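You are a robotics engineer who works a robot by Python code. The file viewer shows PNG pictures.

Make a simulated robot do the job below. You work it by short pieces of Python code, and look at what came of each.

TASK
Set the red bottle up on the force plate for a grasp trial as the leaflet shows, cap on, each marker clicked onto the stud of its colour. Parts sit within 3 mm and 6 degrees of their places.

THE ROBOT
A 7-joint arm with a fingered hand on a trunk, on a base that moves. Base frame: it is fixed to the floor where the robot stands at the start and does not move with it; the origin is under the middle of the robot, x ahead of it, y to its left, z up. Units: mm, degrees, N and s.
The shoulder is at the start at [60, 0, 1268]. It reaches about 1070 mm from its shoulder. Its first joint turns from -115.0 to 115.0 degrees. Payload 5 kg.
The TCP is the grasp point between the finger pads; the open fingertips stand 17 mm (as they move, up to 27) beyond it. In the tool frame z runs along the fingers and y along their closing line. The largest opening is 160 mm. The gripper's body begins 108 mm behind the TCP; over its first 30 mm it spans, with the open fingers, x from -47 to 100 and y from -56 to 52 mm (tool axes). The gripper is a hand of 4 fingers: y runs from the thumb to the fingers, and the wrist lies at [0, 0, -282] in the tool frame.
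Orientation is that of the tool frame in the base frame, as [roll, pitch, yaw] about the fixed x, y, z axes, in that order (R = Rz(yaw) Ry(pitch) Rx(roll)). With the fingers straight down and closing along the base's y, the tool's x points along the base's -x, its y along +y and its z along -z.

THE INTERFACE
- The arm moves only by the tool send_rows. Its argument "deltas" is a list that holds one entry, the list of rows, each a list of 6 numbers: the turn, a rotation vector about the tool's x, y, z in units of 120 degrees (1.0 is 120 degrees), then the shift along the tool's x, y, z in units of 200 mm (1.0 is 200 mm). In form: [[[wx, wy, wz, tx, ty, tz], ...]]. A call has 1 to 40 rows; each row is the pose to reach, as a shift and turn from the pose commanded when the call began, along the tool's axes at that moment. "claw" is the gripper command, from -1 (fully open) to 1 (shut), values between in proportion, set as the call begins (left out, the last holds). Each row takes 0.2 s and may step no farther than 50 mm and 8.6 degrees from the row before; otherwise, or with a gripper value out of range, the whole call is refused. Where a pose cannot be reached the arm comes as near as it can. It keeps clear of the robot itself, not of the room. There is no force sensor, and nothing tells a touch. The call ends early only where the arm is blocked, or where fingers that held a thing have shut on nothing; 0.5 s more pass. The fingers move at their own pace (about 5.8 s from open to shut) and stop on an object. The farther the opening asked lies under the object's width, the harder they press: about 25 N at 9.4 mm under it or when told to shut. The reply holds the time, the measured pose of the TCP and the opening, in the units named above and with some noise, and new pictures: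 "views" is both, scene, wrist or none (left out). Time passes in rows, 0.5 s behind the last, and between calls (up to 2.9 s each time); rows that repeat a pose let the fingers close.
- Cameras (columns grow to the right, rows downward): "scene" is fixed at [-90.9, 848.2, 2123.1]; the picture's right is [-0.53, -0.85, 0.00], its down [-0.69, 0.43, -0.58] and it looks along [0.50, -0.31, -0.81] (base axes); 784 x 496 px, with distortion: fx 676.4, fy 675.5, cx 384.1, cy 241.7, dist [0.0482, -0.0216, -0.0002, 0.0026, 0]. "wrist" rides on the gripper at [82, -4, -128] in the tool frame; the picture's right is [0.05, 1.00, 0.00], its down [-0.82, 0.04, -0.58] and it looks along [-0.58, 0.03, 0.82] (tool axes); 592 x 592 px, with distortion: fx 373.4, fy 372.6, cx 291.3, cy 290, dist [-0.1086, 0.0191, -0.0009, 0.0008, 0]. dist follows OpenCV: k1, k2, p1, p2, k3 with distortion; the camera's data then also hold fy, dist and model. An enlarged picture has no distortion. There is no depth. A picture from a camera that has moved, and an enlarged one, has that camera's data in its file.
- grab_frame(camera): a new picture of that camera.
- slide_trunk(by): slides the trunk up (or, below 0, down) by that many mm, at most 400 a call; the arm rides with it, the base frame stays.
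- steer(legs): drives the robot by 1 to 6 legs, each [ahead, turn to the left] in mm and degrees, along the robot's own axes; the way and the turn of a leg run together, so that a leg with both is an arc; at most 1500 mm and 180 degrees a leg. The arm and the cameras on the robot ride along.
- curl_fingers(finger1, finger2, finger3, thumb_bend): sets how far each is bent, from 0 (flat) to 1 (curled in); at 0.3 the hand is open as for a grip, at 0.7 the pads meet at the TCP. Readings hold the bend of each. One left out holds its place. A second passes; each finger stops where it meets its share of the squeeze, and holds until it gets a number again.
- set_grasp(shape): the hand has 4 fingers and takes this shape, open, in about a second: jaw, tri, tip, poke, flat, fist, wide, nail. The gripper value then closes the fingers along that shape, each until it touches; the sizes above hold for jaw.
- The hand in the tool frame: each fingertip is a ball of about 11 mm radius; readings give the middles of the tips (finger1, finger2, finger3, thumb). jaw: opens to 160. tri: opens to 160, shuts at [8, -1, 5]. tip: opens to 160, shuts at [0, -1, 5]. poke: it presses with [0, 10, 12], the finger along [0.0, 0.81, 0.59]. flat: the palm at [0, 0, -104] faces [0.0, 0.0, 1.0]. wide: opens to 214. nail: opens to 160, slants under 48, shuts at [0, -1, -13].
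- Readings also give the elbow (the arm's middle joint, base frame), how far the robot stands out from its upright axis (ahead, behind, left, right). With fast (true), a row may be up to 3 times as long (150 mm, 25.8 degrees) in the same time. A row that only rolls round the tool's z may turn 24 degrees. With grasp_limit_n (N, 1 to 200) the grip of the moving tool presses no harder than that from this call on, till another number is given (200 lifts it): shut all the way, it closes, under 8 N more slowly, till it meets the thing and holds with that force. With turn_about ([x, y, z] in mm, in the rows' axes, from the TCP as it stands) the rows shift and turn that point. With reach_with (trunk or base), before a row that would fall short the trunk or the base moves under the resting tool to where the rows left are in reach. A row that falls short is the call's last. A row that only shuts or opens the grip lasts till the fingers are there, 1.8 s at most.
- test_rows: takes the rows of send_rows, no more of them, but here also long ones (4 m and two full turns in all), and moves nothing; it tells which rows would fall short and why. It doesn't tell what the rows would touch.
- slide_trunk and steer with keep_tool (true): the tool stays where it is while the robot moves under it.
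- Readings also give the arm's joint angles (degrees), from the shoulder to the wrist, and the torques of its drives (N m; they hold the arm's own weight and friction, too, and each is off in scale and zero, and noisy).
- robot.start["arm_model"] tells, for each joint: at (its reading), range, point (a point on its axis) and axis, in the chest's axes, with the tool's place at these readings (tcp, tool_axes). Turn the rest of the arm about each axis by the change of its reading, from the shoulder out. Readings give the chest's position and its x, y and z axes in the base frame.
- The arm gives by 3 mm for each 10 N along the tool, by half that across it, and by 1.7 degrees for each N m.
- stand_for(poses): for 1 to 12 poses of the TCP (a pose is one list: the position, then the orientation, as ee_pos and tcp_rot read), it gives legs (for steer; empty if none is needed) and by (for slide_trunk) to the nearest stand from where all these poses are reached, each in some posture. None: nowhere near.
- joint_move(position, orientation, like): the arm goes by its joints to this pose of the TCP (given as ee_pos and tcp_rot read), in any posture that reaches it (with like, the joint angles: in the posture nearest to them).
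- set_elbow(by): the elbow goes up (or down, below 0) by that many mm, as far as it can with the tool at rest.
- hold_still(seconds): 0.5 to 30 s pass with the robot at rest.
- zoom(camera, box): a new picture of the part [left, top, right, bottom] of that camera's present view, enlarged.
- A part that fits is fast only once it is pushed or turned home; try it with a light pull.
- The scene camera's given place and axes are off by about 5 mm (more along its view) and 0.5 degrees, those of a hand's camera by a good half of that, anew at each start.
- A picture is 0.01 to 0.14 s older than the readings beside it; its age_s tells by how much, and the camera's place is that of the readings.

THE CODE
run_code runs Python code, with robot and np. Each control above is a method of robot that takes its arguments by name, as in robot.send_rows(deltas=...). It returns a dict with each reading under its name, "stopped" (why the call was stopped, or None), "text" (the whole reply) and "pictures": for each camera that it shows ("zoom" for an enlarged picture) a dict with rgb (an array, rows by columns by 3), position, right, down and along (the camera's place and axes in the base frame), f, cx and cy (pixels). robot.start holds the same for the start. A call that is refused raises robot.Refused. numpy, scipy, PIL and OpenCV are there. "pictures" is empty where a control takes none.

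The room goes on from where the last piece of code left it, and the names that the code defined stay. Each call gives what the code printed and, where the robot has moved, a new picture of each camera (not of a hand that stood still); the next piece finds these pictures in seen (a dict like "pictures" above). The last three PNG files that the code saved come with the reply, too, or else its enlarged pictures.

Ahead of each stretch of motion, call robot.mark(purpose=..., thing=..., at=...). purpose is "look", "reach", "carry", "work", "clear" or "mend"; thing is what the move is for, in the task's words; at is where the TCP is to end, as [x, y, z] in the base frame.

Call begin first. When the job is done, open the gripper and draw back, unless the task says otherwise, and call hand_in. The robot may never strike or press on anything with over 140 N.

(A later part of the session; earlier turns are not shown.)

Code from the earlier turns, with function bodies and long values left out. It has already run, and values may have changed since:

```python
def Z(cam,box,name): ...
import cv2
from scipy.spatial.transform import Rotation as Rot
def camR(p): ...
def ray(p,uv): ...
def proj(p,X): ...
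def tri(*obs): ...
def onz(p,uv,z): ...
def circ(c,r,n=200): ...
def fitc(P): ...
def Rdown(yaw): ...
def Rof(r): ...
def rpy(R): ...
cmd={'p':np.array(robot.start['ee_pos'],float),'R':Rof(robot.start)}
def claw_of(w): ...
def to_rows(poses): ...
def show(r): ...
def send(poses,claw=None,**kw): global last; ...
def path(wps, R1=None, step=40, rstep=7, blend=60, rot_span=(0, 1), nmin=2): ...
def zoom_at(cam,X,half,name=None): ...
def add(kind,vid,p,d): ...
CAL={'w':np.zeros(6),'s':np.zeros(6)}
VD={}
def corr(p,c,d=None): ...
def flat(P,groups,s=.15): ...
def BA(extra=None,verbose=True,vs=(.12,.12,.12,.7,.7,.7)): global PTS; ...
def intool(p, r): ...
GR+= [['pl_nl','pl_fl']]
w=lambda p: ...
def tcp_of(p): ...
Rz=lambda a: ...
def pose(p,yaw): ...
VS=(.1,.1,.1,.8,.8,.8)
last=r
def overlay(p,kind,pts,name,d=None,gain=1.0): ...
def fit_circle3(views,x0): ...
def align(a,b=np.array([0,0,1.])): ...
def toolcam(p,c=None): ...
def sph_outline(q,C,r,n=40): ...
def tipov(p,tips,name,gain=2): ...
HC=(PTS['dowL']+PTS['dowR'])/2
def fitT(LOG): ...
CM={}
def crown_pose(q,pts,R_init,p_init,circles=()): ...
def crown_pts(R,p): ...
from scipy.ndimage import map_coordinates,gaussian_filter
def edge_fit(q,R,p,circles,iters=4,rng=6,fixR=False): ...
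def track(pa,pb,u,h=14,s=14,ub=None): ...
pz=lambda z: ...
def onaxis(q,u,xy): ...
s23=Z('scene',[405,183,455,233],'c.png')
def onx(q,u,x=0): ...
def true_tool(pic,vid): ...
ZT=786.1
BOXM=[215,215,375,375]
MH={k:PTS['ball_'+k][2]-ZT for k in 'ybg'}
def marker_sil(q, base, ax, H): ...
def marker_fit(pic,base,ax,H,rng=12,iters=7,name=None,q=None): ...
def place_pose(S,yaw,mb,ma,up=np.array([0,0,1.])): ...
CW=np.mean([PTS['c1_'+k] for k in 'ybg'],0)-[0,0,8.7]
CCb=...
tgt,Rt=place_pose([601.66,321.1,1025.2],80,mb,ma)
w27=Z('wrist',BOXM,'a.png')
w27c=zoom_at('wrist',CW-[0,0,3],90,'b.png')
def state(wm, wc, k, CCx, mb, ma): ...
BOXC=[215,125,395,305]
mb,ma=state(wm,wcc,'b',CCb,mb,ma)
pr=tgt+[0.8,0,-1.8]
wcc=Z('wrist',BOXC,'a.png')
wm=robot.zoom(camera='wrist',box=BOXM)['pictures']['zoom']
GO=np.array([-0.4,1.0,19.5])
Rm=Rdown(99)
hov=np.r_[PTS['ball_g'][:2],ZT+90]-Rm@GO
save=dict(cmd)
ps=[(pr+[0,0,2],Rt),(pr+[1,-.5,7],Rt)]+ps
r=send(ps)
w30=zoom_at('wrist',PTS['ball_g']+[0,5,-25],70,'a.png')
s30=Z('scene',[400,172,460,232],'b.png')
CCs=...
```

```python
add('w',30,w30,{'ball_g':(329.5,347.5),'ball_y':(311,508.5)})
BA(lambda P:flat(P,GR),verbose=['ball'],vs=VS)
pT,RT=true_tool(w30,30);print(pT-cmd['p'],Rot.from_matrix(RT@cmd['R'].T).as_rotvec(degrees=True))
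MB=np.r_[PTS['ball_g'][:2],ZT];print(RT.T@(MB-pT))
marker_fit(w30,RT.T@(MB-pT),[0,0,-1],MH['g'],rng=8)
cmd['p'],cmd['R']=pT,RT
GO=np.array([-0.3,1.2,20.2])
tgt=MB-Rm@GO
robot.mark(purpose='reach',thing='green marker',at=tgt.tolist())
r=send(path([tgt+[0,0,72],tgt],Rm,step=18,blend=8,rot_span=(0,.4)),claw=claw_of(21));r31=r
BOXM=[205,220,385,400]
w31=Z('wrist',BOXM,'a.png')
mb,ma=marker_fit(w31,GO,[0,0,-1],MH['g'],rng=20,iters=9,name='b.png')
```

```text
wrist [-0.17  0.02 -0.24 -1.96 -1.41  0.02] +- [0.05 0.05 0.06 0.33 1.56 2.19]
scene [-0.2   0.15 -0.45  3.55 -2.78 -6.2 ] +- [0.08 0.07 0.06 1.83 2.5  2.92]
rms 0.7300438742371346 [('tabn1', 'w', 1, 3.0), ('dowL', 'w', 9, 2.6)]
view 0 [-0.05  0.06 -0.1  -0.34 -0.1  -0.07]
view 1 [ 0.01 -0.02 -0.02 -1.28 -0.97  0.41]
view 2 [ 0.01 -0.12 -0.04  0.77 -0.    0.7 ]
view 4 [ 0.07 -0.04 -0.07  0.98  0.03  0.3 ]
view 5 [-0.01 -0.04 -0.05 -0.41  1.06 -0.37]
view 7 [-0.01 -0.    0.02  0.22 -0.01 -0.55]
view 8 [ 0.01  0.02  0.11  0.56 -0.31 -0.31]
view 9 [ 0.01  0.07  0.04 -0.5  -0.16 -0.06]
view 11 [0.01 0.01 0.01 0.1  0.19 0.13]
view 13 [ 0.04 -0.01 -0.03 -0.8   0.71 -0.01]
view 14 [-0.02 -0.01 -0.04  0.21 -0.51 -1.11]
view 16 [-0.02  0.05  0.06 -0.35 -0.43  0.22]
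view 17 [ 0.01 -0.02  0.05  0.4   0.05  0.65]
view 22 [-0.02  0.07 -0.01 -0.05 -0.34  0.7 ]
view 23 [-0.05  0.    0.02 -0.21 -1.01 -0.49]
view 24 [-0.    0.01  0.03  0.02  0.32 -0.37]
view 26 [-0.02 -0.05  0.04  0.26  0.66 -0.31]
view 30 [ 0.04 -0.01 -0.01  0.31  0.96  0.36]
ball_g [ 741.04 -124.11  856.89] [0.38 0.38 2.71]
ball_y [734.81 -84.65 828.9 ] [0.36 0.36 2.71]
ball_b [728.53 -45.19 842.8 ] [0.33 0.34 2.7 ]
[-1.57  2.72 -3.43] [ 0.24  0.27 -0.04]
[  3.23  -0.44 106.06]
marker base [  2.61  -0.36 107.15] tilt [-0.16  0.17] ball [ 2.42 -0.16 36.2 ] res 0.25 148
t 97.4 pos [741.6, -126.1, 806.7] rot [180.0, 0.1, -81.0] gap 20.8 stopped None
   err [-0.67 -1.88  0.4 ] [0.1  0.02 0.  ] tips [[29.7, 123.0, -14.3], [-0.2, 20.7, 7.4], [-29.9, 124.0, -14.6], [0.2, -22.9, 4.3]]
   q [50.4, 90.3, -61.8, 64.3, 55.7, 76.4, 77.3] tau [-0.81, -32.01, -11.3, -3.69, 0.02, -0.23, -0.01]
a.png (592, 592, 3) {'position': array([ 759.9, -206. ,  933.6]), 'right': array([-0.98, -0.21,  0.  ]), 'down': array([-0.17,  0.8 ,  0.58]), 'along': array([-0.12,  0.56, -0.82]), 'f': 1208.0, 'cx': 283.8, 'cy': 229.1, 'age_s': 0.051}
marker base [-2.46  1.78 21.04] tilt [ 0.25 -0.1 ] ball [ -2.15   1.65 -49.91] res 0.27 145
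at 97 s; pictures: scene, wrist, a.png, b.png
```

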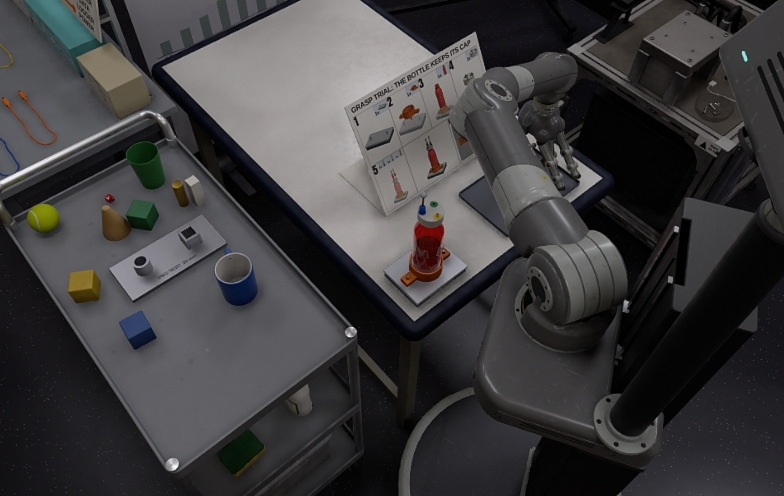

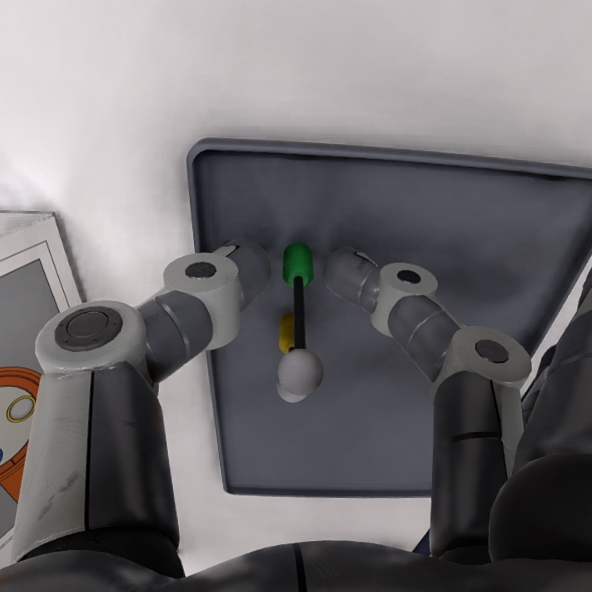

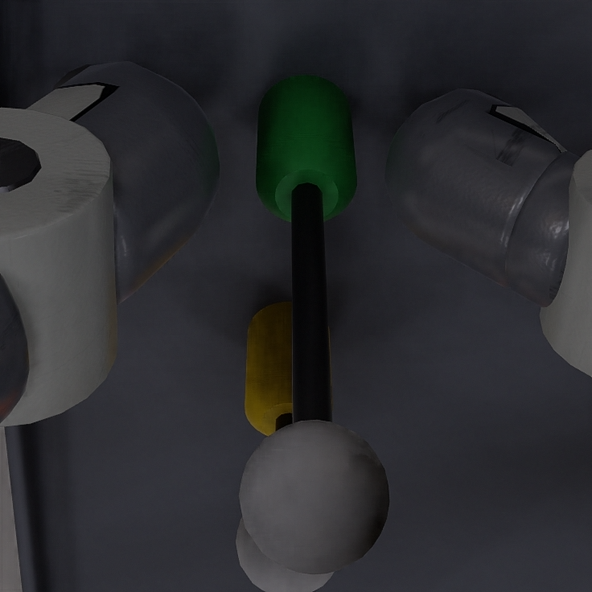

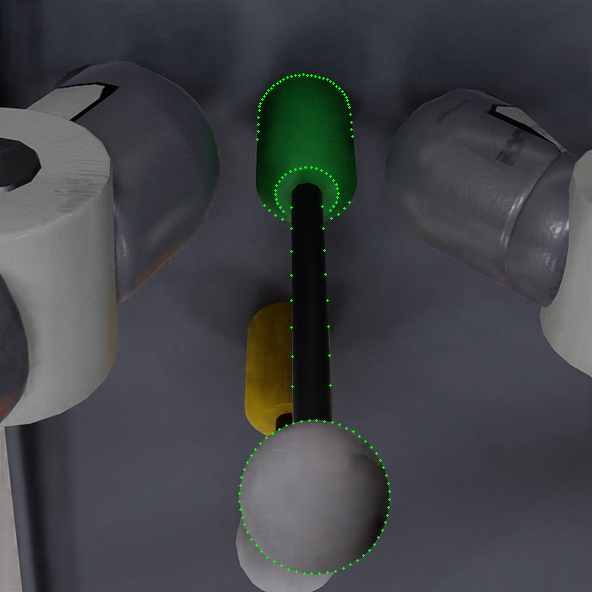

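```python
tgt=cmd['p']+Rm@np.array([-1.4,0.5,0.3])
robot.mark(purpose='reach',thing='green marker',at=tgt.tolist())
r=send([(tgt,Rm)])
r=send([(tgt,Rm)],claw=1,grasp_limit_n=7);r32=r
w32=Z('wrist',BOXM,'a.png')
mb,ma=marker_fit(w32,mb+[1.2,-.7,-1.4],ma,MH['g'],rng=20,iters=9,name='b.png')
qs=corr(s30,CAL['s']);SG=onz(qs,(427,246),1034.4);SY=onz(qs,(456,348.5),1034.4);print(SG,SY)
```

```text
t 97.8 pos [742.1, -125.0, 806.1] rot [180.0, 0.0, -81.0] gap 20.8 stopped None
   err [ 0.54 -2.09  0.1 ] [-0.  0.  0.] tips [[29.7, 123.0, -14.3], [-0.2, 20.7, 7.4], [-29.9, 124.0, -14.6], [0.2, -22.9, 4.3]]
   q [50.3, 90.2, -61.8, 64.6, 55.9, 76.2, 77.2] tau [-0.87, -31.88, -11.12, -3.66, -0.08, -0.21, 0.06]
t 99.1 pos [742.0, -125.1, 806.1] rot [180.0, 0.0, -81.0] gap 9.2 stopped None
   err [ 0.44 -2.19  0.1 ] [-0.  0.  0.] tips [[30.4, 112.8, -5.3], [0.6, 13.3, 5.9], [-30.6, 114.5, -6.5], [0.0, -17.7, 3.8]]
   q [50.3, 90.2, -61.8, 64.6, 55.9, 76.2, 77.2] tau [-0.42, -31.32, -10.89, -4.16, -0.05, -0.23, 0.04]
a.png (592, 592, 3) {'position': array([ 758.3, -205.4,  933.5]), 'right': array([-0.98, -0.21,  0.  ]), 'down': array([-0.17,  0.8 ,  0.58]), 'along': array([-0.12,  0.57, -0.82]), 'f': 1208.0, 'cx': 283.8, 'cy': 229.1, 'age_s': 0.029}
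marker base [-2.16  0.85 20.32] tilt [ 0.25 -0.62] ball [ -1.84   0.09 -50.63] res 0.34 136
[ 605.29  288.42 1034.4 ] [ 574.67  300.37 1034.4 ]
at 99 s; pictures: scene, wrist, a.png, b.png
```

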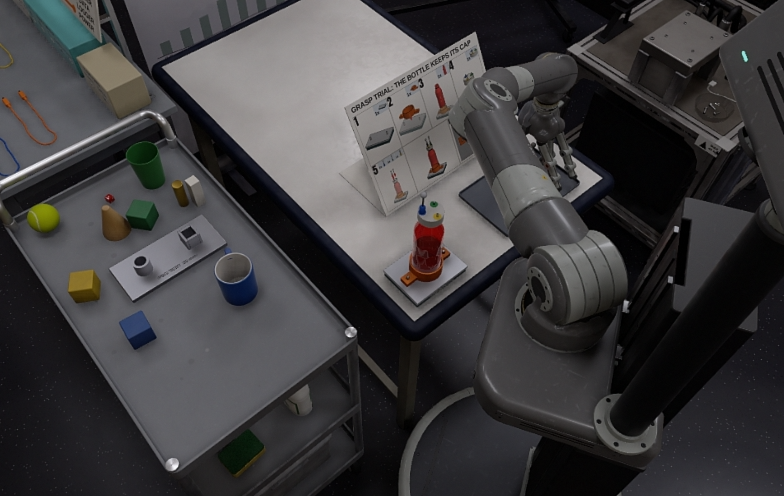

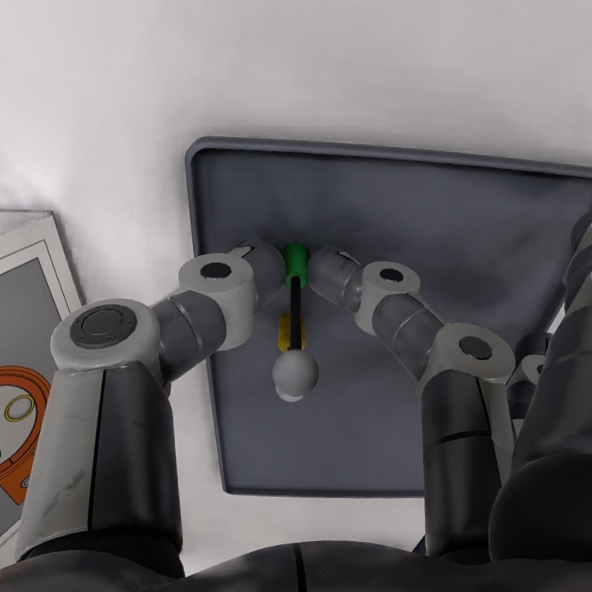

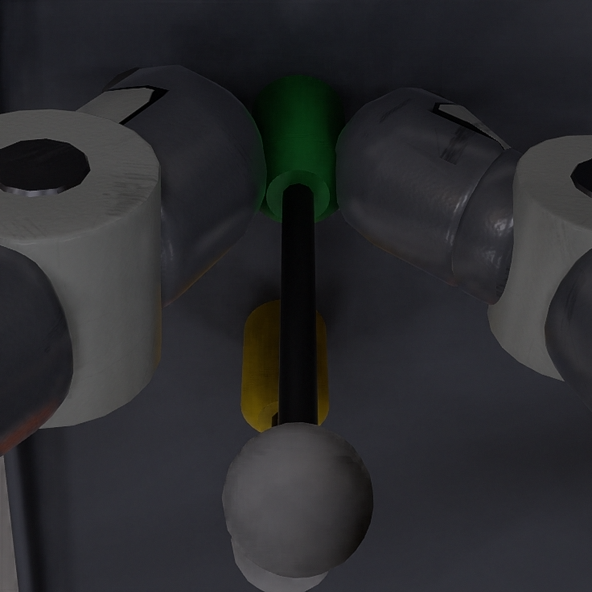

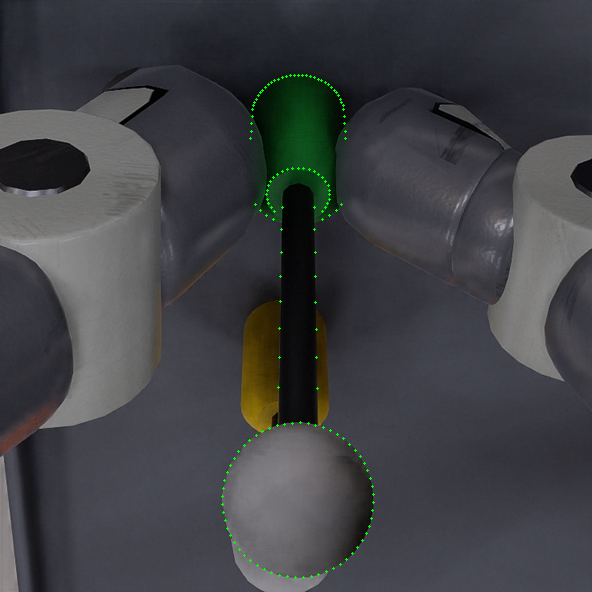

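```python
tgt,Rt=place_pose(SG+[0,0,8],117,mb,ma)
tgt=tgt+[-0.5,1.5,-1.5]
ps=path([cmd['p']+[0,0,150],[700,60,1095],tgt+[0,0,30],tgt],Rt,step=40,blend=60,rot_span=(.2,.85))
print(len(ps),robot.test_rows(deltas=[to_rows(ps+[(tgt-[0,0,25],Rt)])])['text'])
robot.mark(purpose='carry',thing='green marker',at=(tgt-[0,0,17]).tolist())
r=send(ps,grasp_limit_n=14);r33=r
w33=Z('wrist',BOXM,'a.png')
CW=np.array([593.5,303.2,1025.3])
w33c=zoom_at('wrist',CW-[0,0,5],85,'b.png')
w33p=zoom_at('wrist',[HC[0],HC[1],815],125,'c.png')
mb,ma=marker_fit(w33,mb,ma,MH['g'],rng=20,iters=9)
```

```text
18 every row is in reach
fingertips at the last pose, as now bent (base frame): [[518.0, 208.0, 1041.0], [593.0, 280.0, 1030.0], [490.0, 261.0, 1041.0], [620.0, 294.0, 1033.0]]
t 103.2 pos [605.2, 287.5, 1061.0] rot [-179.7, -0.2, -62.9] gap 8.8 stopped None
   err [-1.09 -0.86 -0.23] [-0.1   0.31  0.1 ] tips [[29.6, 95.4, 4.7], [0.6, 13.3, 5.9], [-30.0, 95.0, 4.7], [-0.2, -16.1, 4.0]]
   q [-26.3, 54.7, -87.3, 132.0, 42.3, 77.1, 71.8] tau [0.03, -14.93, -10.22, -7.27, -0.14, -0.12, -0.01]
a.png (592, 592, 3) {'position': array([ 645.4,  217.4, 1188.6]), 'right': array([-0.87, -0.5 , -0.01]), 'down': array([-0.41,  0.71,  0.57]), 'along': array([-0.28,  0.5 , -0.82]), 'f': 1208.0, 'cx': 283.8, 'cy': 229.1, 'age_s': 0.05}
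marker base [-2.3   0.85 20.01] tilt [0.15 0.18] ball [ -2.1    1.07 -50.95] res 0.28 142
at 103 s; pictures: scene, wrist, a.png, b.png, c.png
```

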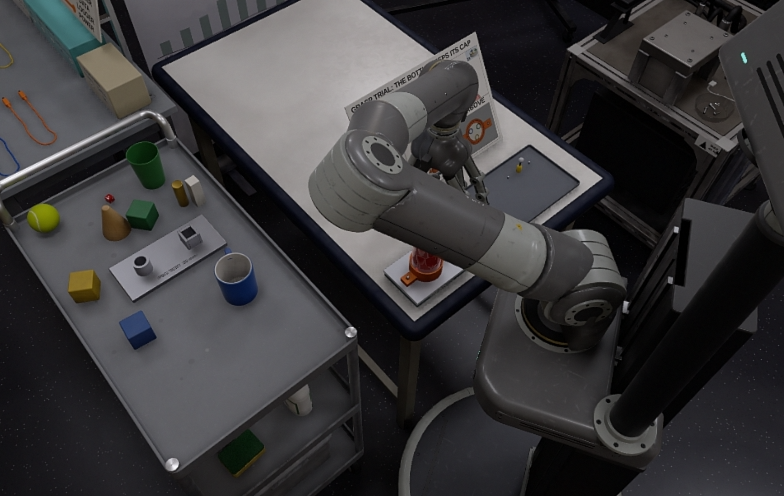

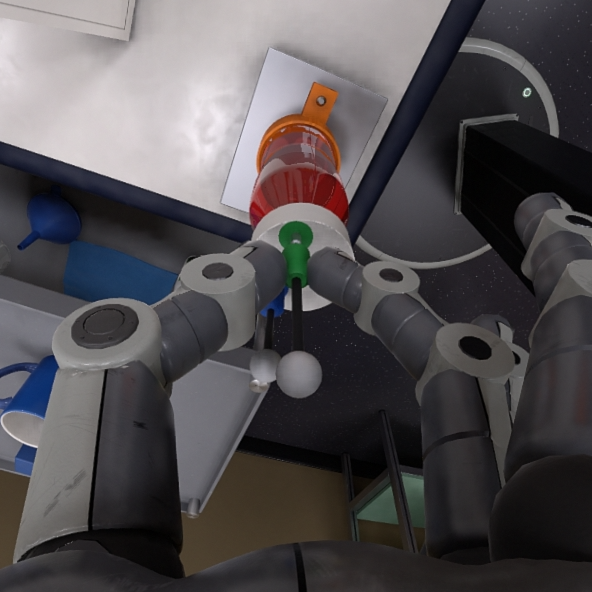

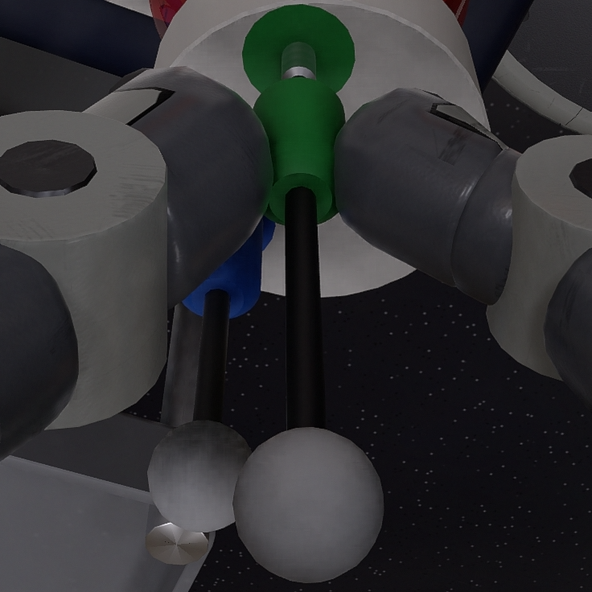

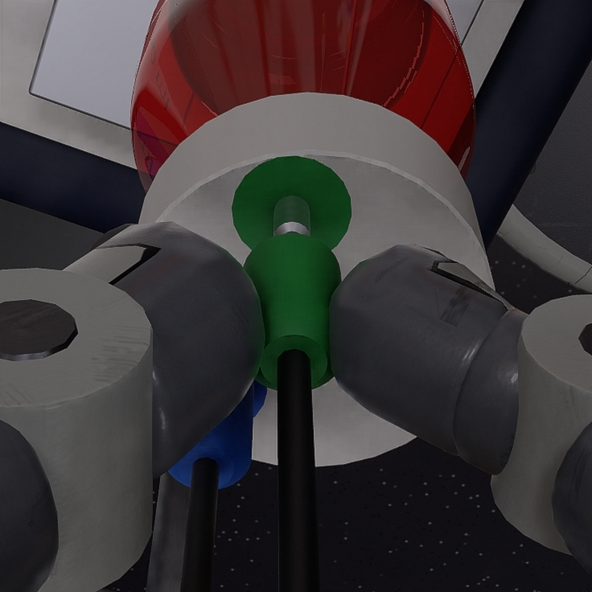

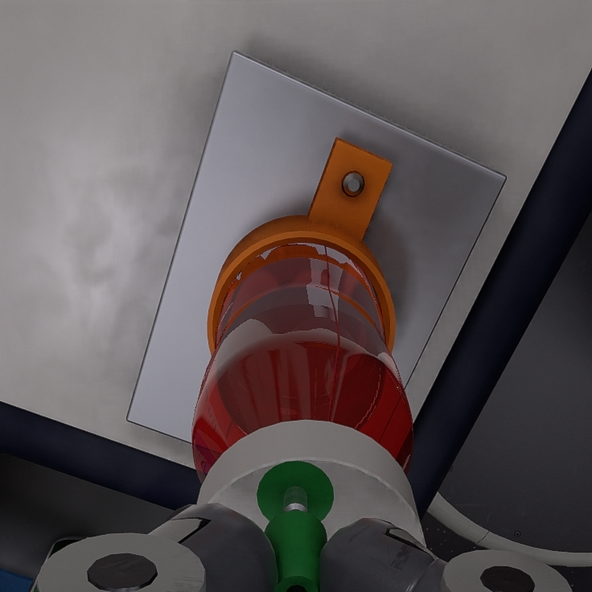

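```python
add('w',33,w33p,{'pl_fr':(234,50),'pl_nr':(507,177),'pl_fl':(126.5,420),'dowR':(353,184)})
add('w',33,w33,{'c2_ballb':(200.5,475.5)});add('s',30,s30,{'c2_ballb':(339,190.5)})
BA(lambda P:flat(P,GR),verbose=['c2'],vs=VS)
pT,RT=true_tool(w33,33);print(pT-cmd['p'],Rot.from_matrix(RT@cmd['R'].T).as_rotvec(degrees=True))
CCg=[(CM['disc_g'],8.45,lambda u,d:d[1]<15,90),((0,0,-21.4),27.95,lambda u,d:d[1]<-0.5*abs(d[0]),160),((0,0,-.5),27.95,lambda u,d:(d[1]>0 and 10<d[0]<80) or d[1]<-abs(d[0]),240)]
Rcr,pcr,e,n=edge_fit(toolcam(w33c),RT.T@Rz(188.6),RT.T@(CW-pT),CCg,iters=6,rng=10)
print('crown world',RT@pcr+pT,(RT@Rcr)[:,2]*57.3,Rot.from_matrix(RT@Rcr).as_euler('xyz',degrees=True)[2],e,n)
St=pcr+Rcr@CM['stud_g'];print('stud world',RT@St+pT,SG,'marker base world',RT@mb+pT,'axis',RT@ma*57.3)
print(onz(corr(w33c,CAL['w'],VD[33]),(292,208),1025.6))
```

```text
wrist [-0.17  0.02 -0.24 -1.94 -1.43  0.02] +- [0.05 0.05 0.06 0.32 1.56 2.19]
scene [-0.21  0.16 -0.45  3.34 -2.9  -6.13] +- [0.08 0.07 0.06 1.76 2.45 2.92]
rms 0.7339729253069177 [('tabn1', 'w', 1, 3.0), ('dowL', 'w', 9, 2.5)]
view 0 [-0.05  0.06 -0.1  -0.31 -0.08 -0.08]
view 1 [ 0.02 -0.02 -0.02 -1.27 -0.96  0.37]
view 2 [ 0.01 -0.12 -0.04  0.78  0.01  0.66]
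view 4 [ 0.07 -0.04 -0.08  0.97  0.04  0.29]
view 5 [-0.01 -0.04 -0.05 -0.43  1.07 -0.39]
view 7 [-0.01 -0.    0.02  0.23  0.01 -0.59]
view 8 [ 0.01  0.02  0.11  0.57 -0.29 -0.34]
view 9 [ 0.01  0.07  0.04 -0.5  -0.18 -0.07]
view 11 [0.01 0.01 0.01 0.08 0.19 0.1 ]
view 13 [ 0.03 -0.   -0.03 -0.81  0.72 -0.03]
view 14 [-0.02 -0.01 -0.04  0.19 -0.49 -1.13]
view 16 [-0.02  0.06  0.06 -0.39 -0.42  0.16]
view 17 [ 0.01 -0.01  0.05  0.35  0.06  0.58]
view 22 [-0.03  0.08 -0.01 -0.06 -0.27  0.65]
view 23 [-0.05  0.    0.02 -0.21 -0.99 -0.5 ]
view 24 [-0.    0.01  0.03  0.02  0.34 -0.4 ]
view 26 [-0.02 -0.04  0.04  0.28  0.72 -0.35]
view 30 [ 0.04 -0.01 -0.01  0.31  0.96  0.36]
view 33 [-0.   -0.05  0.03  0.08 -0.23  0.5 ]
c2_ballb [ 600.42  321.04 1081.52] [0.43 0.44 2.68]
[-0.39  0.19 -0.44] [-0.01  0.14 -0.03]
crown world [ 592.99  304.06 1025.02] [-0.72  1.42 57.28] -171.59886966599208 0.39687139092222645 167
stud world [ 604.67  289.39 1034.23] [ 605.29  288.42 1034.4 ] marker base world [ 604.28  290.23 1040.77] axis [-0.61 -0.27 57.3 ]
[ 605.31  288.14 1025.6 ]
at 103 s; pictures: none, as the robot has not moved
```

```python
cmd['p'],cmd['R']=pT,RT
BIAS=np.array([0.7,-0.05,-1.25])
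tgt,Rt=place_pose([605.3,288.3,1025.6],117,mb+BIAS,ma)
robot.mark(purpose='work',thing='green marker',at=tgt.tolist())
r=send([(tgt+[0,0,dz],Rt) for dz in (14,12,10,8,5,2,-1,-3)]);r34=r
wm=Z('wrist',BOXM,'a.png');BOXC=[210,170,400,360];wcc=Z('wrist',BOXC,'b.png')
mb,ma=state(wm,wcc,'g',CCg,mb,ma)
```

```text
t 105.1 pos [606.7, 285.9, 1042.9] rot [179.9, -0.3, -62.9] gap 8.8 stopped None
   err [-0.07 -1.41  1.54] [-0.09 -0.14  0.1 ] tips [[29.6, 95.4, 4.7], [0.6, 13.3, 5.9], [-30.0, 95.0, 4.7], [0.2, -16.2, 2.5]]
   q [-24.7, 56.8, -84.9, 132.0, 45.3, 76.3, 70.8] tau [-0.51, -15.3, -9.18, -5.1, -0.13, -0.15, -0.01]
a.png (592, 592, 3) {'position': array([ 646.9,  215.4, 1171.9]), 'right': array([-0.87, -0.5 ,  0.  ]), 'down': array([-0.41,  0.71,  0.57]), 'along': array([-0.29,  0.5 , -0.82]), 'f': 1208.0, 'cx': 283.8, 'cy': 229.1, 'age_s': 0.027}
b.png (592, 592, 3) {'position': array([ 646.9,  215.4, 1171.9]), 'right': array([-0.87, -0.5 ,  0.  ]), 'down': array([-0.41,  0.71,  0.57]), 'along': array([-0.29,  0.5 , -0.82]), 'f': 1141.3, 'cx': 253.0, 'cy': 374.6, 'age_s': 0.027}
marker base [-2.62  0.95 19.46] tilt [1.06 0.03] ball [ -1.31   0.99 -51.48] res 0.27 146
crown [ 592.87  302.27 1025.12] in tool [-20.85   4.91  17.98] [-0.5   0.78 57.29] -172.19101699261225 0.33 134
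   from its place: base [-0.21 -0.56 -1.74] ball [-1.24  1.47 -1.78]
at 105 s; pictures: scene, wrist, a.png, b.png
```

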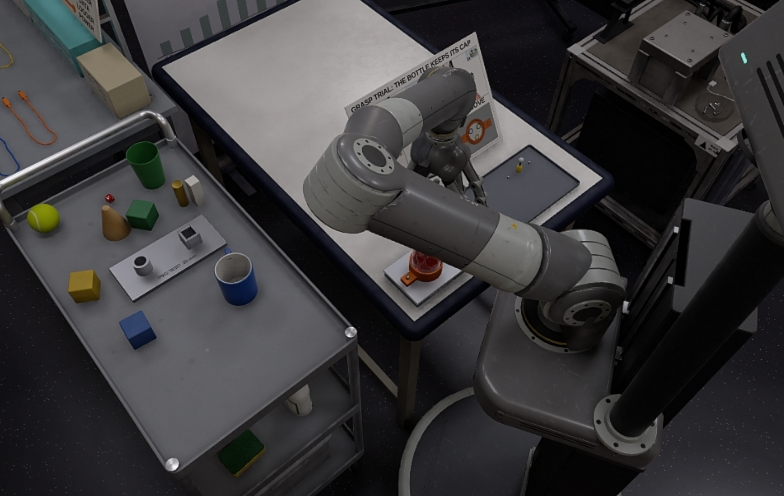

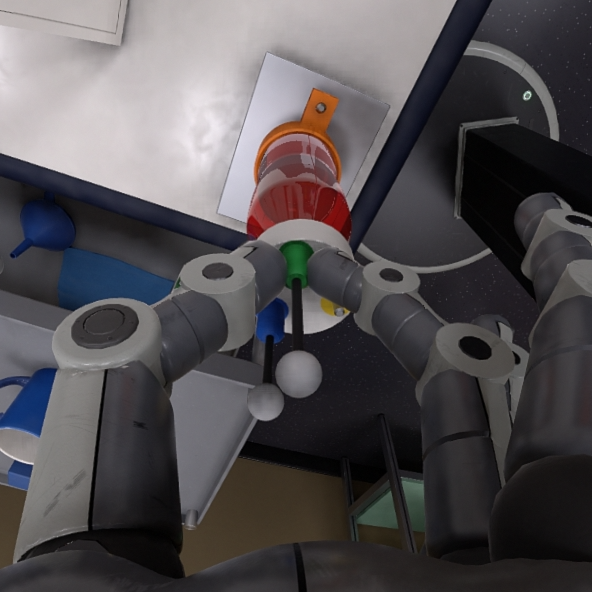

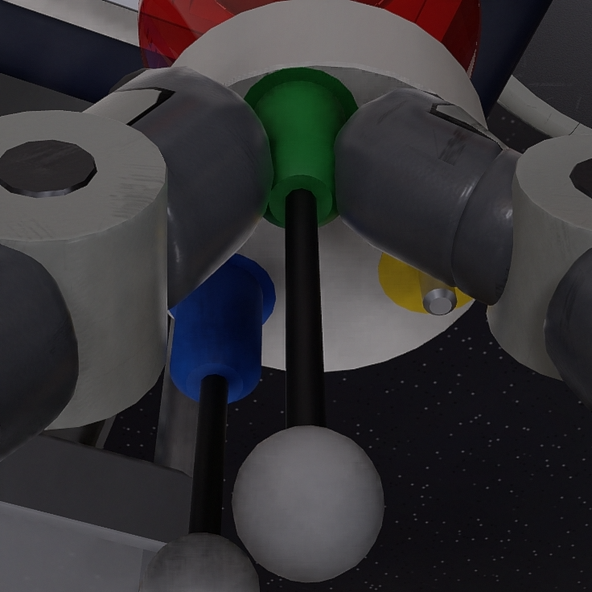

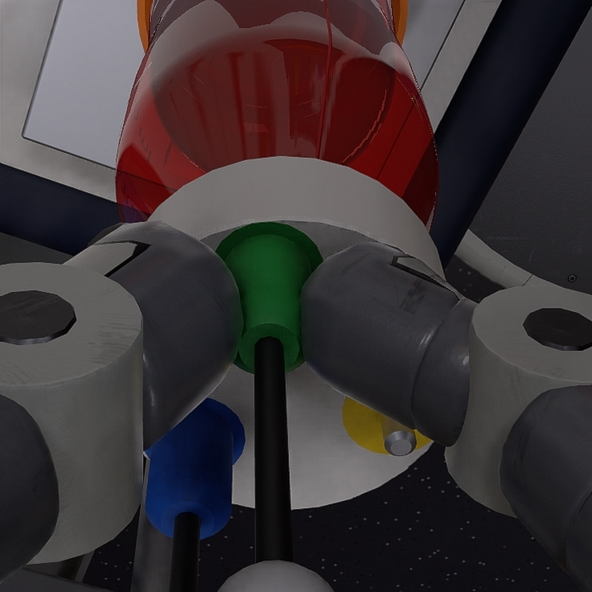

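```python
wa=wcc
robot.mark(purpose='work',thing='green marker',at=tgt.tolist())
r=send([(tgt+[0,0,dz],Rt) for dz in (-5,-6.5)])
wb=Z('wrist',BOXC,'a.png')
r=send([(tgt+[0,0,dz],Rt) for dz in (-3,0,2.5)])
wm=Z('wrist',BOXM,'c.png');wc=Z('wrist',BOXC,'b.png')
CCg2=CCg+[(CM['stud_y'],1.55,None,24),((0,0,-.5),27.95,lambda u,d:(d[1]>0 and 0<d[0]<110),240)]
mb,ma=state(wm,wc,'g',CCg2,mb,ma)
for n,u in dict(stud_y=(400,443),green_top=(270,342),blue_top=(186,515),plate=(23,135)).items():
    print(n,track(wa,wb,u,12)[0]-u,track(wa,wc,u,12,20)[0]-u)
```

```text
t 105.8 pos [606.3, 285.7, 1041.7] rot [-180.0, -0.3, -62.9] gap 9.3 stopped None
   err [-0.47 -1.61  3.84] [-0.05 -0.22  0.1 ] tips [[29.6, 95.4, 4.7], [0.6, 13.3, 5.9], [-30.0, 95.0, 4.7], [0.2, -16.2, 2.5]]
   q [-24.6, 56.9, -84.7, 132.1, 45.7, 76.1, 70.7] tau [-1.18, -14.07, -6.78, -3.35, -0.15, -0.03, 0.06]
a.png (592, 592, 3) {'position': array([ 647.8,  215.1, 1170.7]), 'right': array([-0.87, -0.5 , -0.  ]), 'down': array([-0.41,  0.71,  0.57]), 'along': array([-0.28,  0.49, -0.82]), 'f': 1141.3, 'cx': 253.0, 'cy': 374.6, 'age_s': 0.042}
t 106.7 pos [607.0, 284.8, 1047.4] rot [-180.0, -0.3, -62.9] gap 8.9 stopped None
   err [ 0.23 -2.51  0.54] [-0.05 -0.22  0.1 ] tips [[29.6, 95.4, 4.7], [0.6, 13.3, 5.9], [-30.0, 95.0, 4.7], [0.2, -16.2, 2.5]]
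   q [-25.1, 56.5, -85.5, 132.1, 44.7, 76.5, 70.9] tau [-0.12, -14.87, -10.35, -6.09, -0.16, -0.23, 0.05]
c.png (592, 592, 3) {'position': array([ 646.5,  215.3, 1175.5]), 'right': array([-0.87, -0.5 , -0.  ]), 'down': array([-0.41,  0.71,  0.57]), 'along': array([-0.28,  0.5 , -0.82]), 'f': 1208.0, 'cx': 283.8, 'cy': 229.1, 'age_s': 0.039}
b.png (592, 592, 3) {'position': array([ 646.5,  215.3, 1175.5]), 'right': array([-0.87, -0.5 , -0.  ]), 'down': array([-0.41,  0.71,  0.57]), 'along': array([-0.28,  0.5 , -0.82]), 'f': 1141.3, 'cx': 253.0, 'cy': 374.6, 'age_s': 0.039}
marker base [-2.29  0.74 19.92] tilt [-0.51  0.55] ball [ -2.92   1.42 -51.03] res 0.27 142
crown [ 593.4   301.65 1027.25] in tool [-20.65   4.51  19.85] [-0.24  1.37 57.28] -171.55114807587026 0.35 201
   from its place: base [ 0.08 -0.26 -0.43] ball [ 0.73  0.84 -0.45]
stud_y [1.09 5.12] [-2.08 -6.16]
green_top [0.24 4.49] [-0.16 -0.09]
blue_top [-0.13  5.86] [ 0.01 -4.19]
plate [-0.09  2.25] [-1.03 -4.83]
at 107 s; pictures: scene, wrist, a.png, c.png, b.png
```

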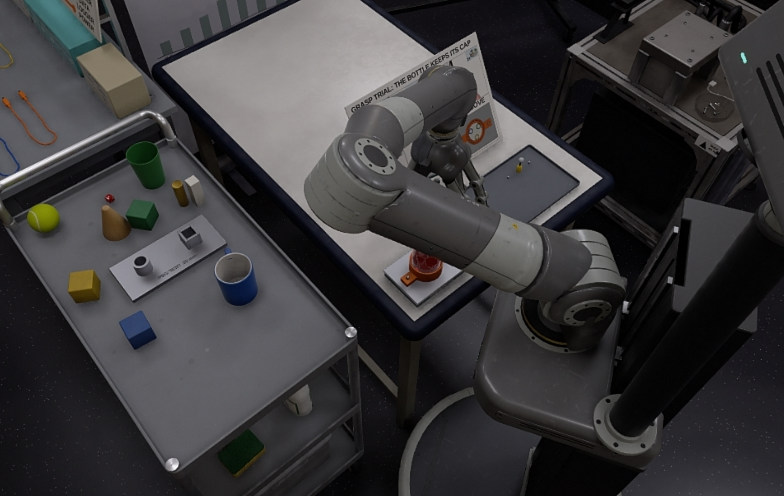

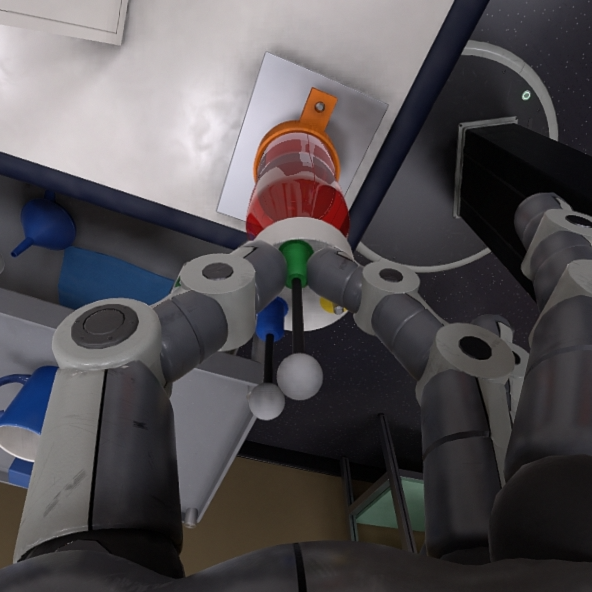

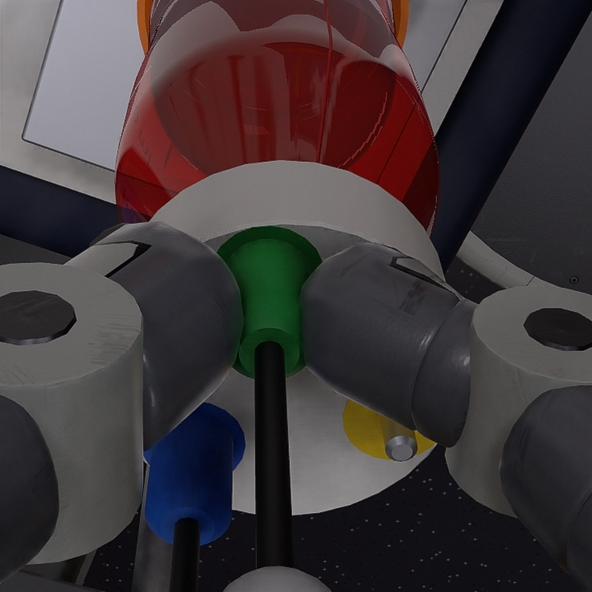

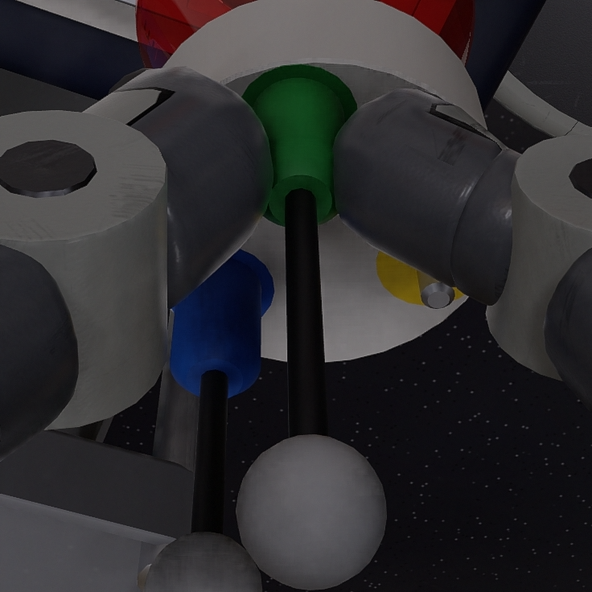

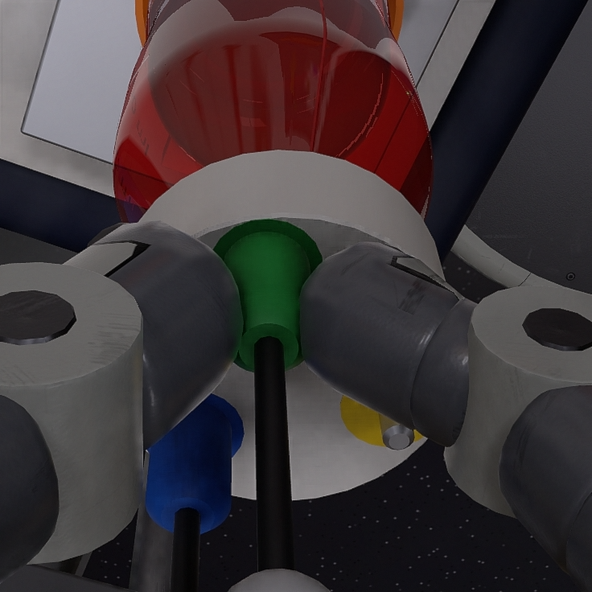

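```python
robot.mark(purpose='work',thing='green marker',at=tgt.tolist())
pr=tgt+[0,0.8,-1.3]
r=send([(pr,Rt),(pr,Rt)][:1])
robot.mark(purpose='clear',thing='green marker',at=(pr+[0,0,110]).tolist())
r=send([(pr,Rt)],claw=claw_of(19))
wrel=Z('wrist',BOXC,'c.png')
Rm=Rdown(112)
GO=np.array([-0.3,1.1,19.8])
MB=np.r_[PTS['ball_y'][:2],ZT]
hov=MB+[0,0,62]-Rm@GO
save=dict(cmd);cmd['p']=pr+[0,0,6]
ps=path([pr+[0,0,140],[728,-65,1080],hov+[0,0,40],hov],Rm,step=42,blend=45,rot_span=(.25,.85))
cmd.update(save)
ps=[(pr+[0,0,6],Rt)]+ps
print([p for p,R in ps[:7]])
robot.mark(purpose='reach',thing='yellow marker',at=(hov-[0,0,62]).tolist())
r=send(ps,claw=claw_of(28));r40=r
w40=zoom_at('wrist',PTS['ball_y']+[0,0,-25],100,'a.png')
s40=Z('scene',[400,168,464,232],'b.png')
print(tcp_of(w40))
CCs2=[(CM['disc_y'],8.45,None,60),(CM['disc_g'],8.45,lambda u,d:d[1]>0,60),(CM['disc_b'],8.45,lambda u,d:d[1]>0,60),(CM['stud_y'],1.55,None,24)]+CCs[-2:]
a=edge_fit(corr(s40,CAL['s']),Rz(188.6),CW,CCs2,iters=7,rng=10);print(a[1],a[0][:,2]*57.3,Rot.from_matrix(a[0]).as_euler('xyz',degrees=True)[2],a[2:])
```

```text
t 107.2 pos [606.7, 286.2, 1044.0] rot [179.9, -0.3, -62.9] gap 8.9 stopped None
   err [-0.07 -1.91  0.94] [-0.09 -0.14  0.1 ] tips [[29.6, 95.4, 4.7], [0.6, 13.3, 5.9], [-30.0, 95.0, 4.7], [0.2, -16.2, 2.5]]
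   q [-24.8, 56.7, -85.0, 132.1, 45.2, 76.3, 70.8] tau [-0.52, -15.58, -10.35, -6.28, -0.2, -0.11, 0.02]
t 108.5 pos [606.6, 286.1, 1044.1] rot [179.9, -0.3, -62.9] gap 18.6 stopped None
   err [-0.17 -2.01  1.04] [-0.09 -0.14  0.1 ] tips [[30.0, 116.1, -7.0], [-0.2, 20.2, 6.5], [-29.7, 117.6, -8.2], [-0.5, -22.1, 4.2]]
   q [-24.8, 56.7, -85.0, 132.2, 45.2, 76.3, 70.8] tau [-0.41, -15.12, -10.09, -6.22, -0.08, -0.21, 0.07]
c.png (592, 592, 3) {'position': array([ 647.4,  216. , 1172.5]), 'right': array([-0.87, -0.5 ,  0.  ]), 'down': array([-0.41,  0.71,  0.57]), 'along': array([-0.29,  0.49, -0.82]), 'f': 1141.3, 'cx': 253.0, 'cy': 374.6, 'age_s': 0.05}
[array([ 606.77,  288.11, 1049.06]), array([ 606.77,  288.11, 1065.2 ]), array([ 606.77,  288.11, 1097.49]), array([ 606.77,  288.11, 1137.84]), array([ 612.11,  272.57, 1171.83]), array([ 624.91,  235.27, 1167.64]), array([ 637.55,  198.47, 1156.9 ])]
t 112.9 pos [735.9, -85.2, 870.5] rot [180.0, 0.0, -68.0] gap 28.3 stopped None
   err [-0.04 -0.7   2.6 ] [-0.  0. -0.] tips [[30.0, 124.6, -15.5], [-0.1, 24.8, 6.4], [-30.2, 125.1, -15.3], [0.4, -25.3, 4.1]]
   q [44.2, 79.4, -58.8, 77.3, 50.2, 74.2, 63.1] tau [-0.77, -30.12, -11.94, -5.26, -0.01, -0.24, -0.03]
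b.png (501, 784, 3) {'position': array([ -90.9,  848.2, 2123.1]), 'right': array([-0.53, -0.85,  0.  ]), 'down': array([-0.69,  0.43, -0.58]), 'along': array([ 0.5 , -0.31, -0.81]), 'f': 5290.0, 'cx': 18.1, 'cy': 576.9, 'age_s': 0.043}
(array([736.34, -84.97, 870.09]), array([ -0.16,  -0.14, 111.88]))
[ 596.29  300.08 1021.21] [-0.09  0.12 57.3 ] -170.6199233852645 (np.float64(0.24898000380067578), 301)
at 113 s; pictures: scene, wrist, c.png, a.png, b.png
```

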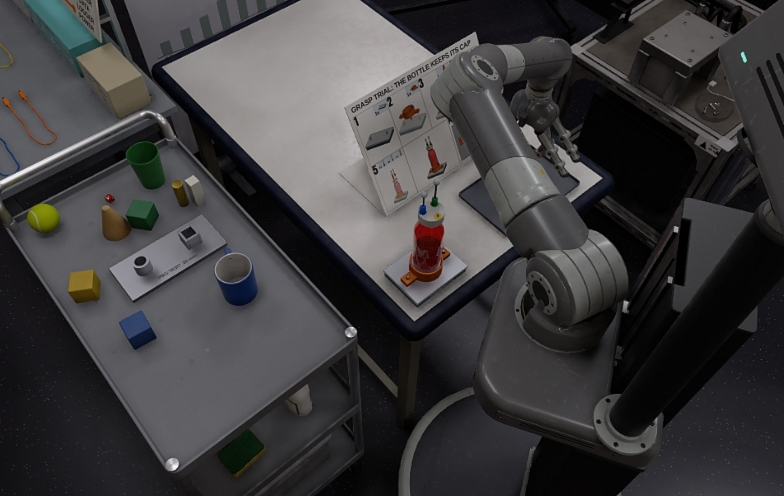

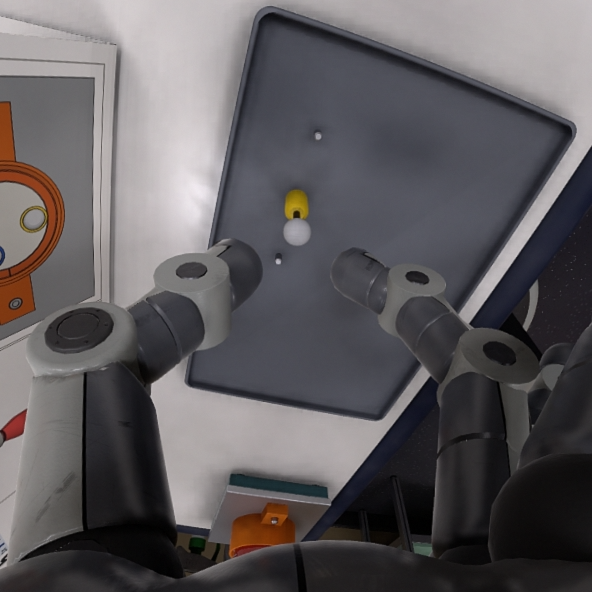

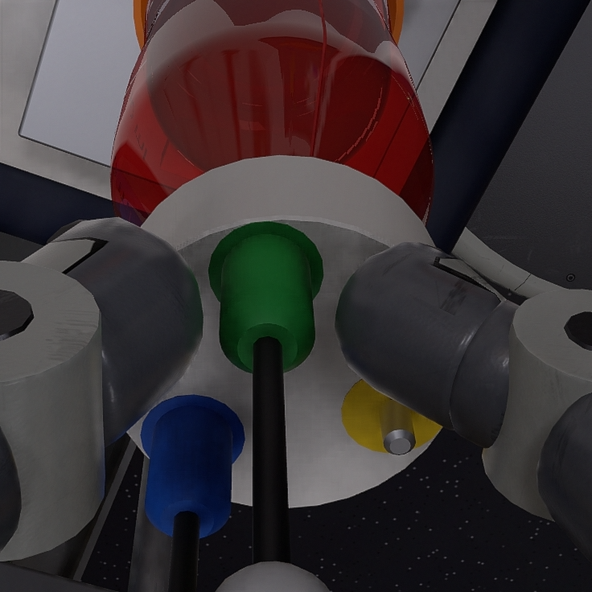

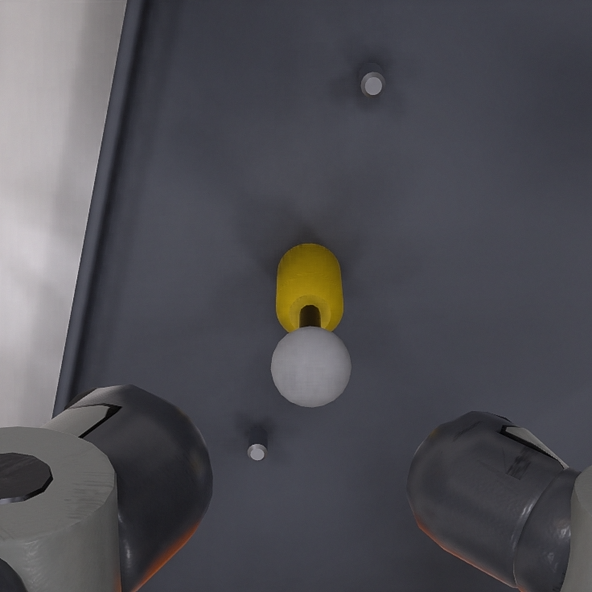

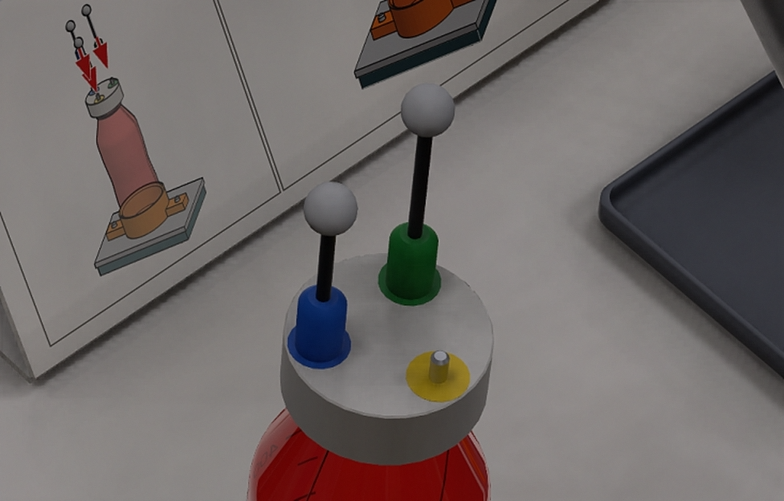

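```python
add('w',40,w40,{'ball_y':(311,366.5)})
BA(lambda P:flat(P,GR),verbose=['ball'],vs=VS)
pT,RT=true_tool(w40,40);print(pT-cmd['p'],Rot.from_matrix(RT@cmd['R'].T).as_rotvec(degrees=True))
MB=np.r_[PTS['ball_y'][:2],ZT];print(RT.T@(MB-pT))
marker_fit(w40,RT.T@(MB-pT),[0,0,-1],MH['y'],rng=8)
cmd['p'],cmd['R']=pT,RT
GO=np.array([0.1,1.1,19.7])
tgt=MB-Rm@GO
robot.mark(purpose='reach',thing='yellow marker',at=tgt.tolist())
r=send(path([tgt+[0,0,48],tgt],Rm,step=16,blend=8,rot_span=(0,.4)),claw=claw_of(21));r41=r
BOXM=[220,210,370,360]
w41=Z('wrist',BOXM,'a.png')
mb,ma=marker_fit(w41,GO,[0,0,-1],MH['y'],rng=20,iters=9,name='b.png')
```

```text
wrist [-0.17  0.01 -0.24 -1.95 -1.44  0.03] +- [0.05 0.05 0.06 0.32 1.56 2.19]
scene [-0.21  0.16 -0.45  3.26 -2.91 -6.11] +- [0.08 0.07 0.06 1.74 2.45 2.92]
rms 0.7321319391980711 [('tabn1', 'w', 1, 3.0), ('dowL', 'w', 9, 2.5)]
view 0 [-0.05  0.07 -0.1  -0.33 -0.08 -0.08]
view 1 [ 0.01 -0.02 -0.02 -1.29 -0.95  0.37]
view 2 [ 0.01 -0.12 -0.04  0.76  0.01  0.66]
view 4 [ 0.07 -0.04 -0.08  0.97  0.05  0.29]
view 5 [-0.01 -0.04 -0.05 -0.42  1.07 -0.38]
view 7 [-0.01 -0.    0.02  0.23  0.01 -0.59]
view 8 [ 0.01  0.02  0.11  0.58 -0.29 -0.34]
view 9 [ 0.01  0.07  0.04 -0.49 -0.18 -0.07]
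view 11 [0.01 0.01 0.01 0.08 0.18 0.1 ]
view 13 [ 0.03 -0.   -0.03 -0.84  0.7  -0.03]
view 14 [-0.02 -0.01 -0.04  0.16 -0.51 -1.13]
view 16 [-0.02  0.06  0.06 -0.4  -0.43  0.16]
view 17 [ 0.01 -0.01  0.05  0.34  0.05  0.58]
view 22 [-0.03  0.08 -0.01 -0.06 -0.28  0.65]
view 23 [-0.05  0.    0.03 -0.25 -1.   -0.5 ]
view 24 [-0.    0.01  0.03 -0.01  0.33 -0.4 ]
view 26 [-0.02 -0.04  0.04  0.27  0.72 -0.35]
view 30 [ 0.04 -0.01 -0.01  0.27  0.95  0.36]
view 33 [-0.   -0.05  0.03  0.07 -0.23  0.5 ]
view 40 [ 0.   -0.01 -0.01  0.2   0.09 -0.01]
ball_g [ 741.   -124.11  856.82] [0.37 0.36 2.7 ]
ball_y [734.78 -84.65 828.83] [0.34 0.34 2.7 ]
ball_b [728.49 -45.19 842.73] [0.32 0.33 2.7 ]
[ 0.63 -0.38  2.18] [ 0.19 -0.1  -0.13]
[-0.68  1.83 83.98]
marker base [-1.23  1.78 84.86] tilt [ 0.12 -0.17] ball [-1.15  1.65 41.9 ] res 0.21 152
t 114.5 pos [735.2, -86.7, 806.1] rot [-179.9, -0.1, -68.0] gap 20.5 stopped None
   err [-0.56 -2.56  0.3 ] [-0.06 -0.13  0.  ] tips [[30.0, 124.6, -15.5], [-0.1, 21.1, 5.9], [-29.8, 123.6, -15.4], [-0.5, -22.6, 5.0]]
   q [46.2, 85.2, -55.9, 73.3, 54.7, 69.7, 64.9] tau [0.0, -29.94, -11.27, -5.09, 0.02, -0.31, 0.01]
a.png (592, 592, 3) {'position': array([ 770.5, -159.7,  933.1]), 'right': array([-0.91, -0.42, -0.  ]), 'down': array([-0.35,  0.74,  0.58]), 'along': array([-0.24,  0.52, -0.82]), 'f': 1457.1, 'cx': 281.3, 'cy': 315.6, 'age_s': 0.032}
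marker base [-1.84  1.38 19.5 ] tilt [ 0.58 -0.25] ball [ -1.4    1.19 -23.46] res 0.36 151
at 114 s; pictures: scene, wrist, a.png, b.png
```

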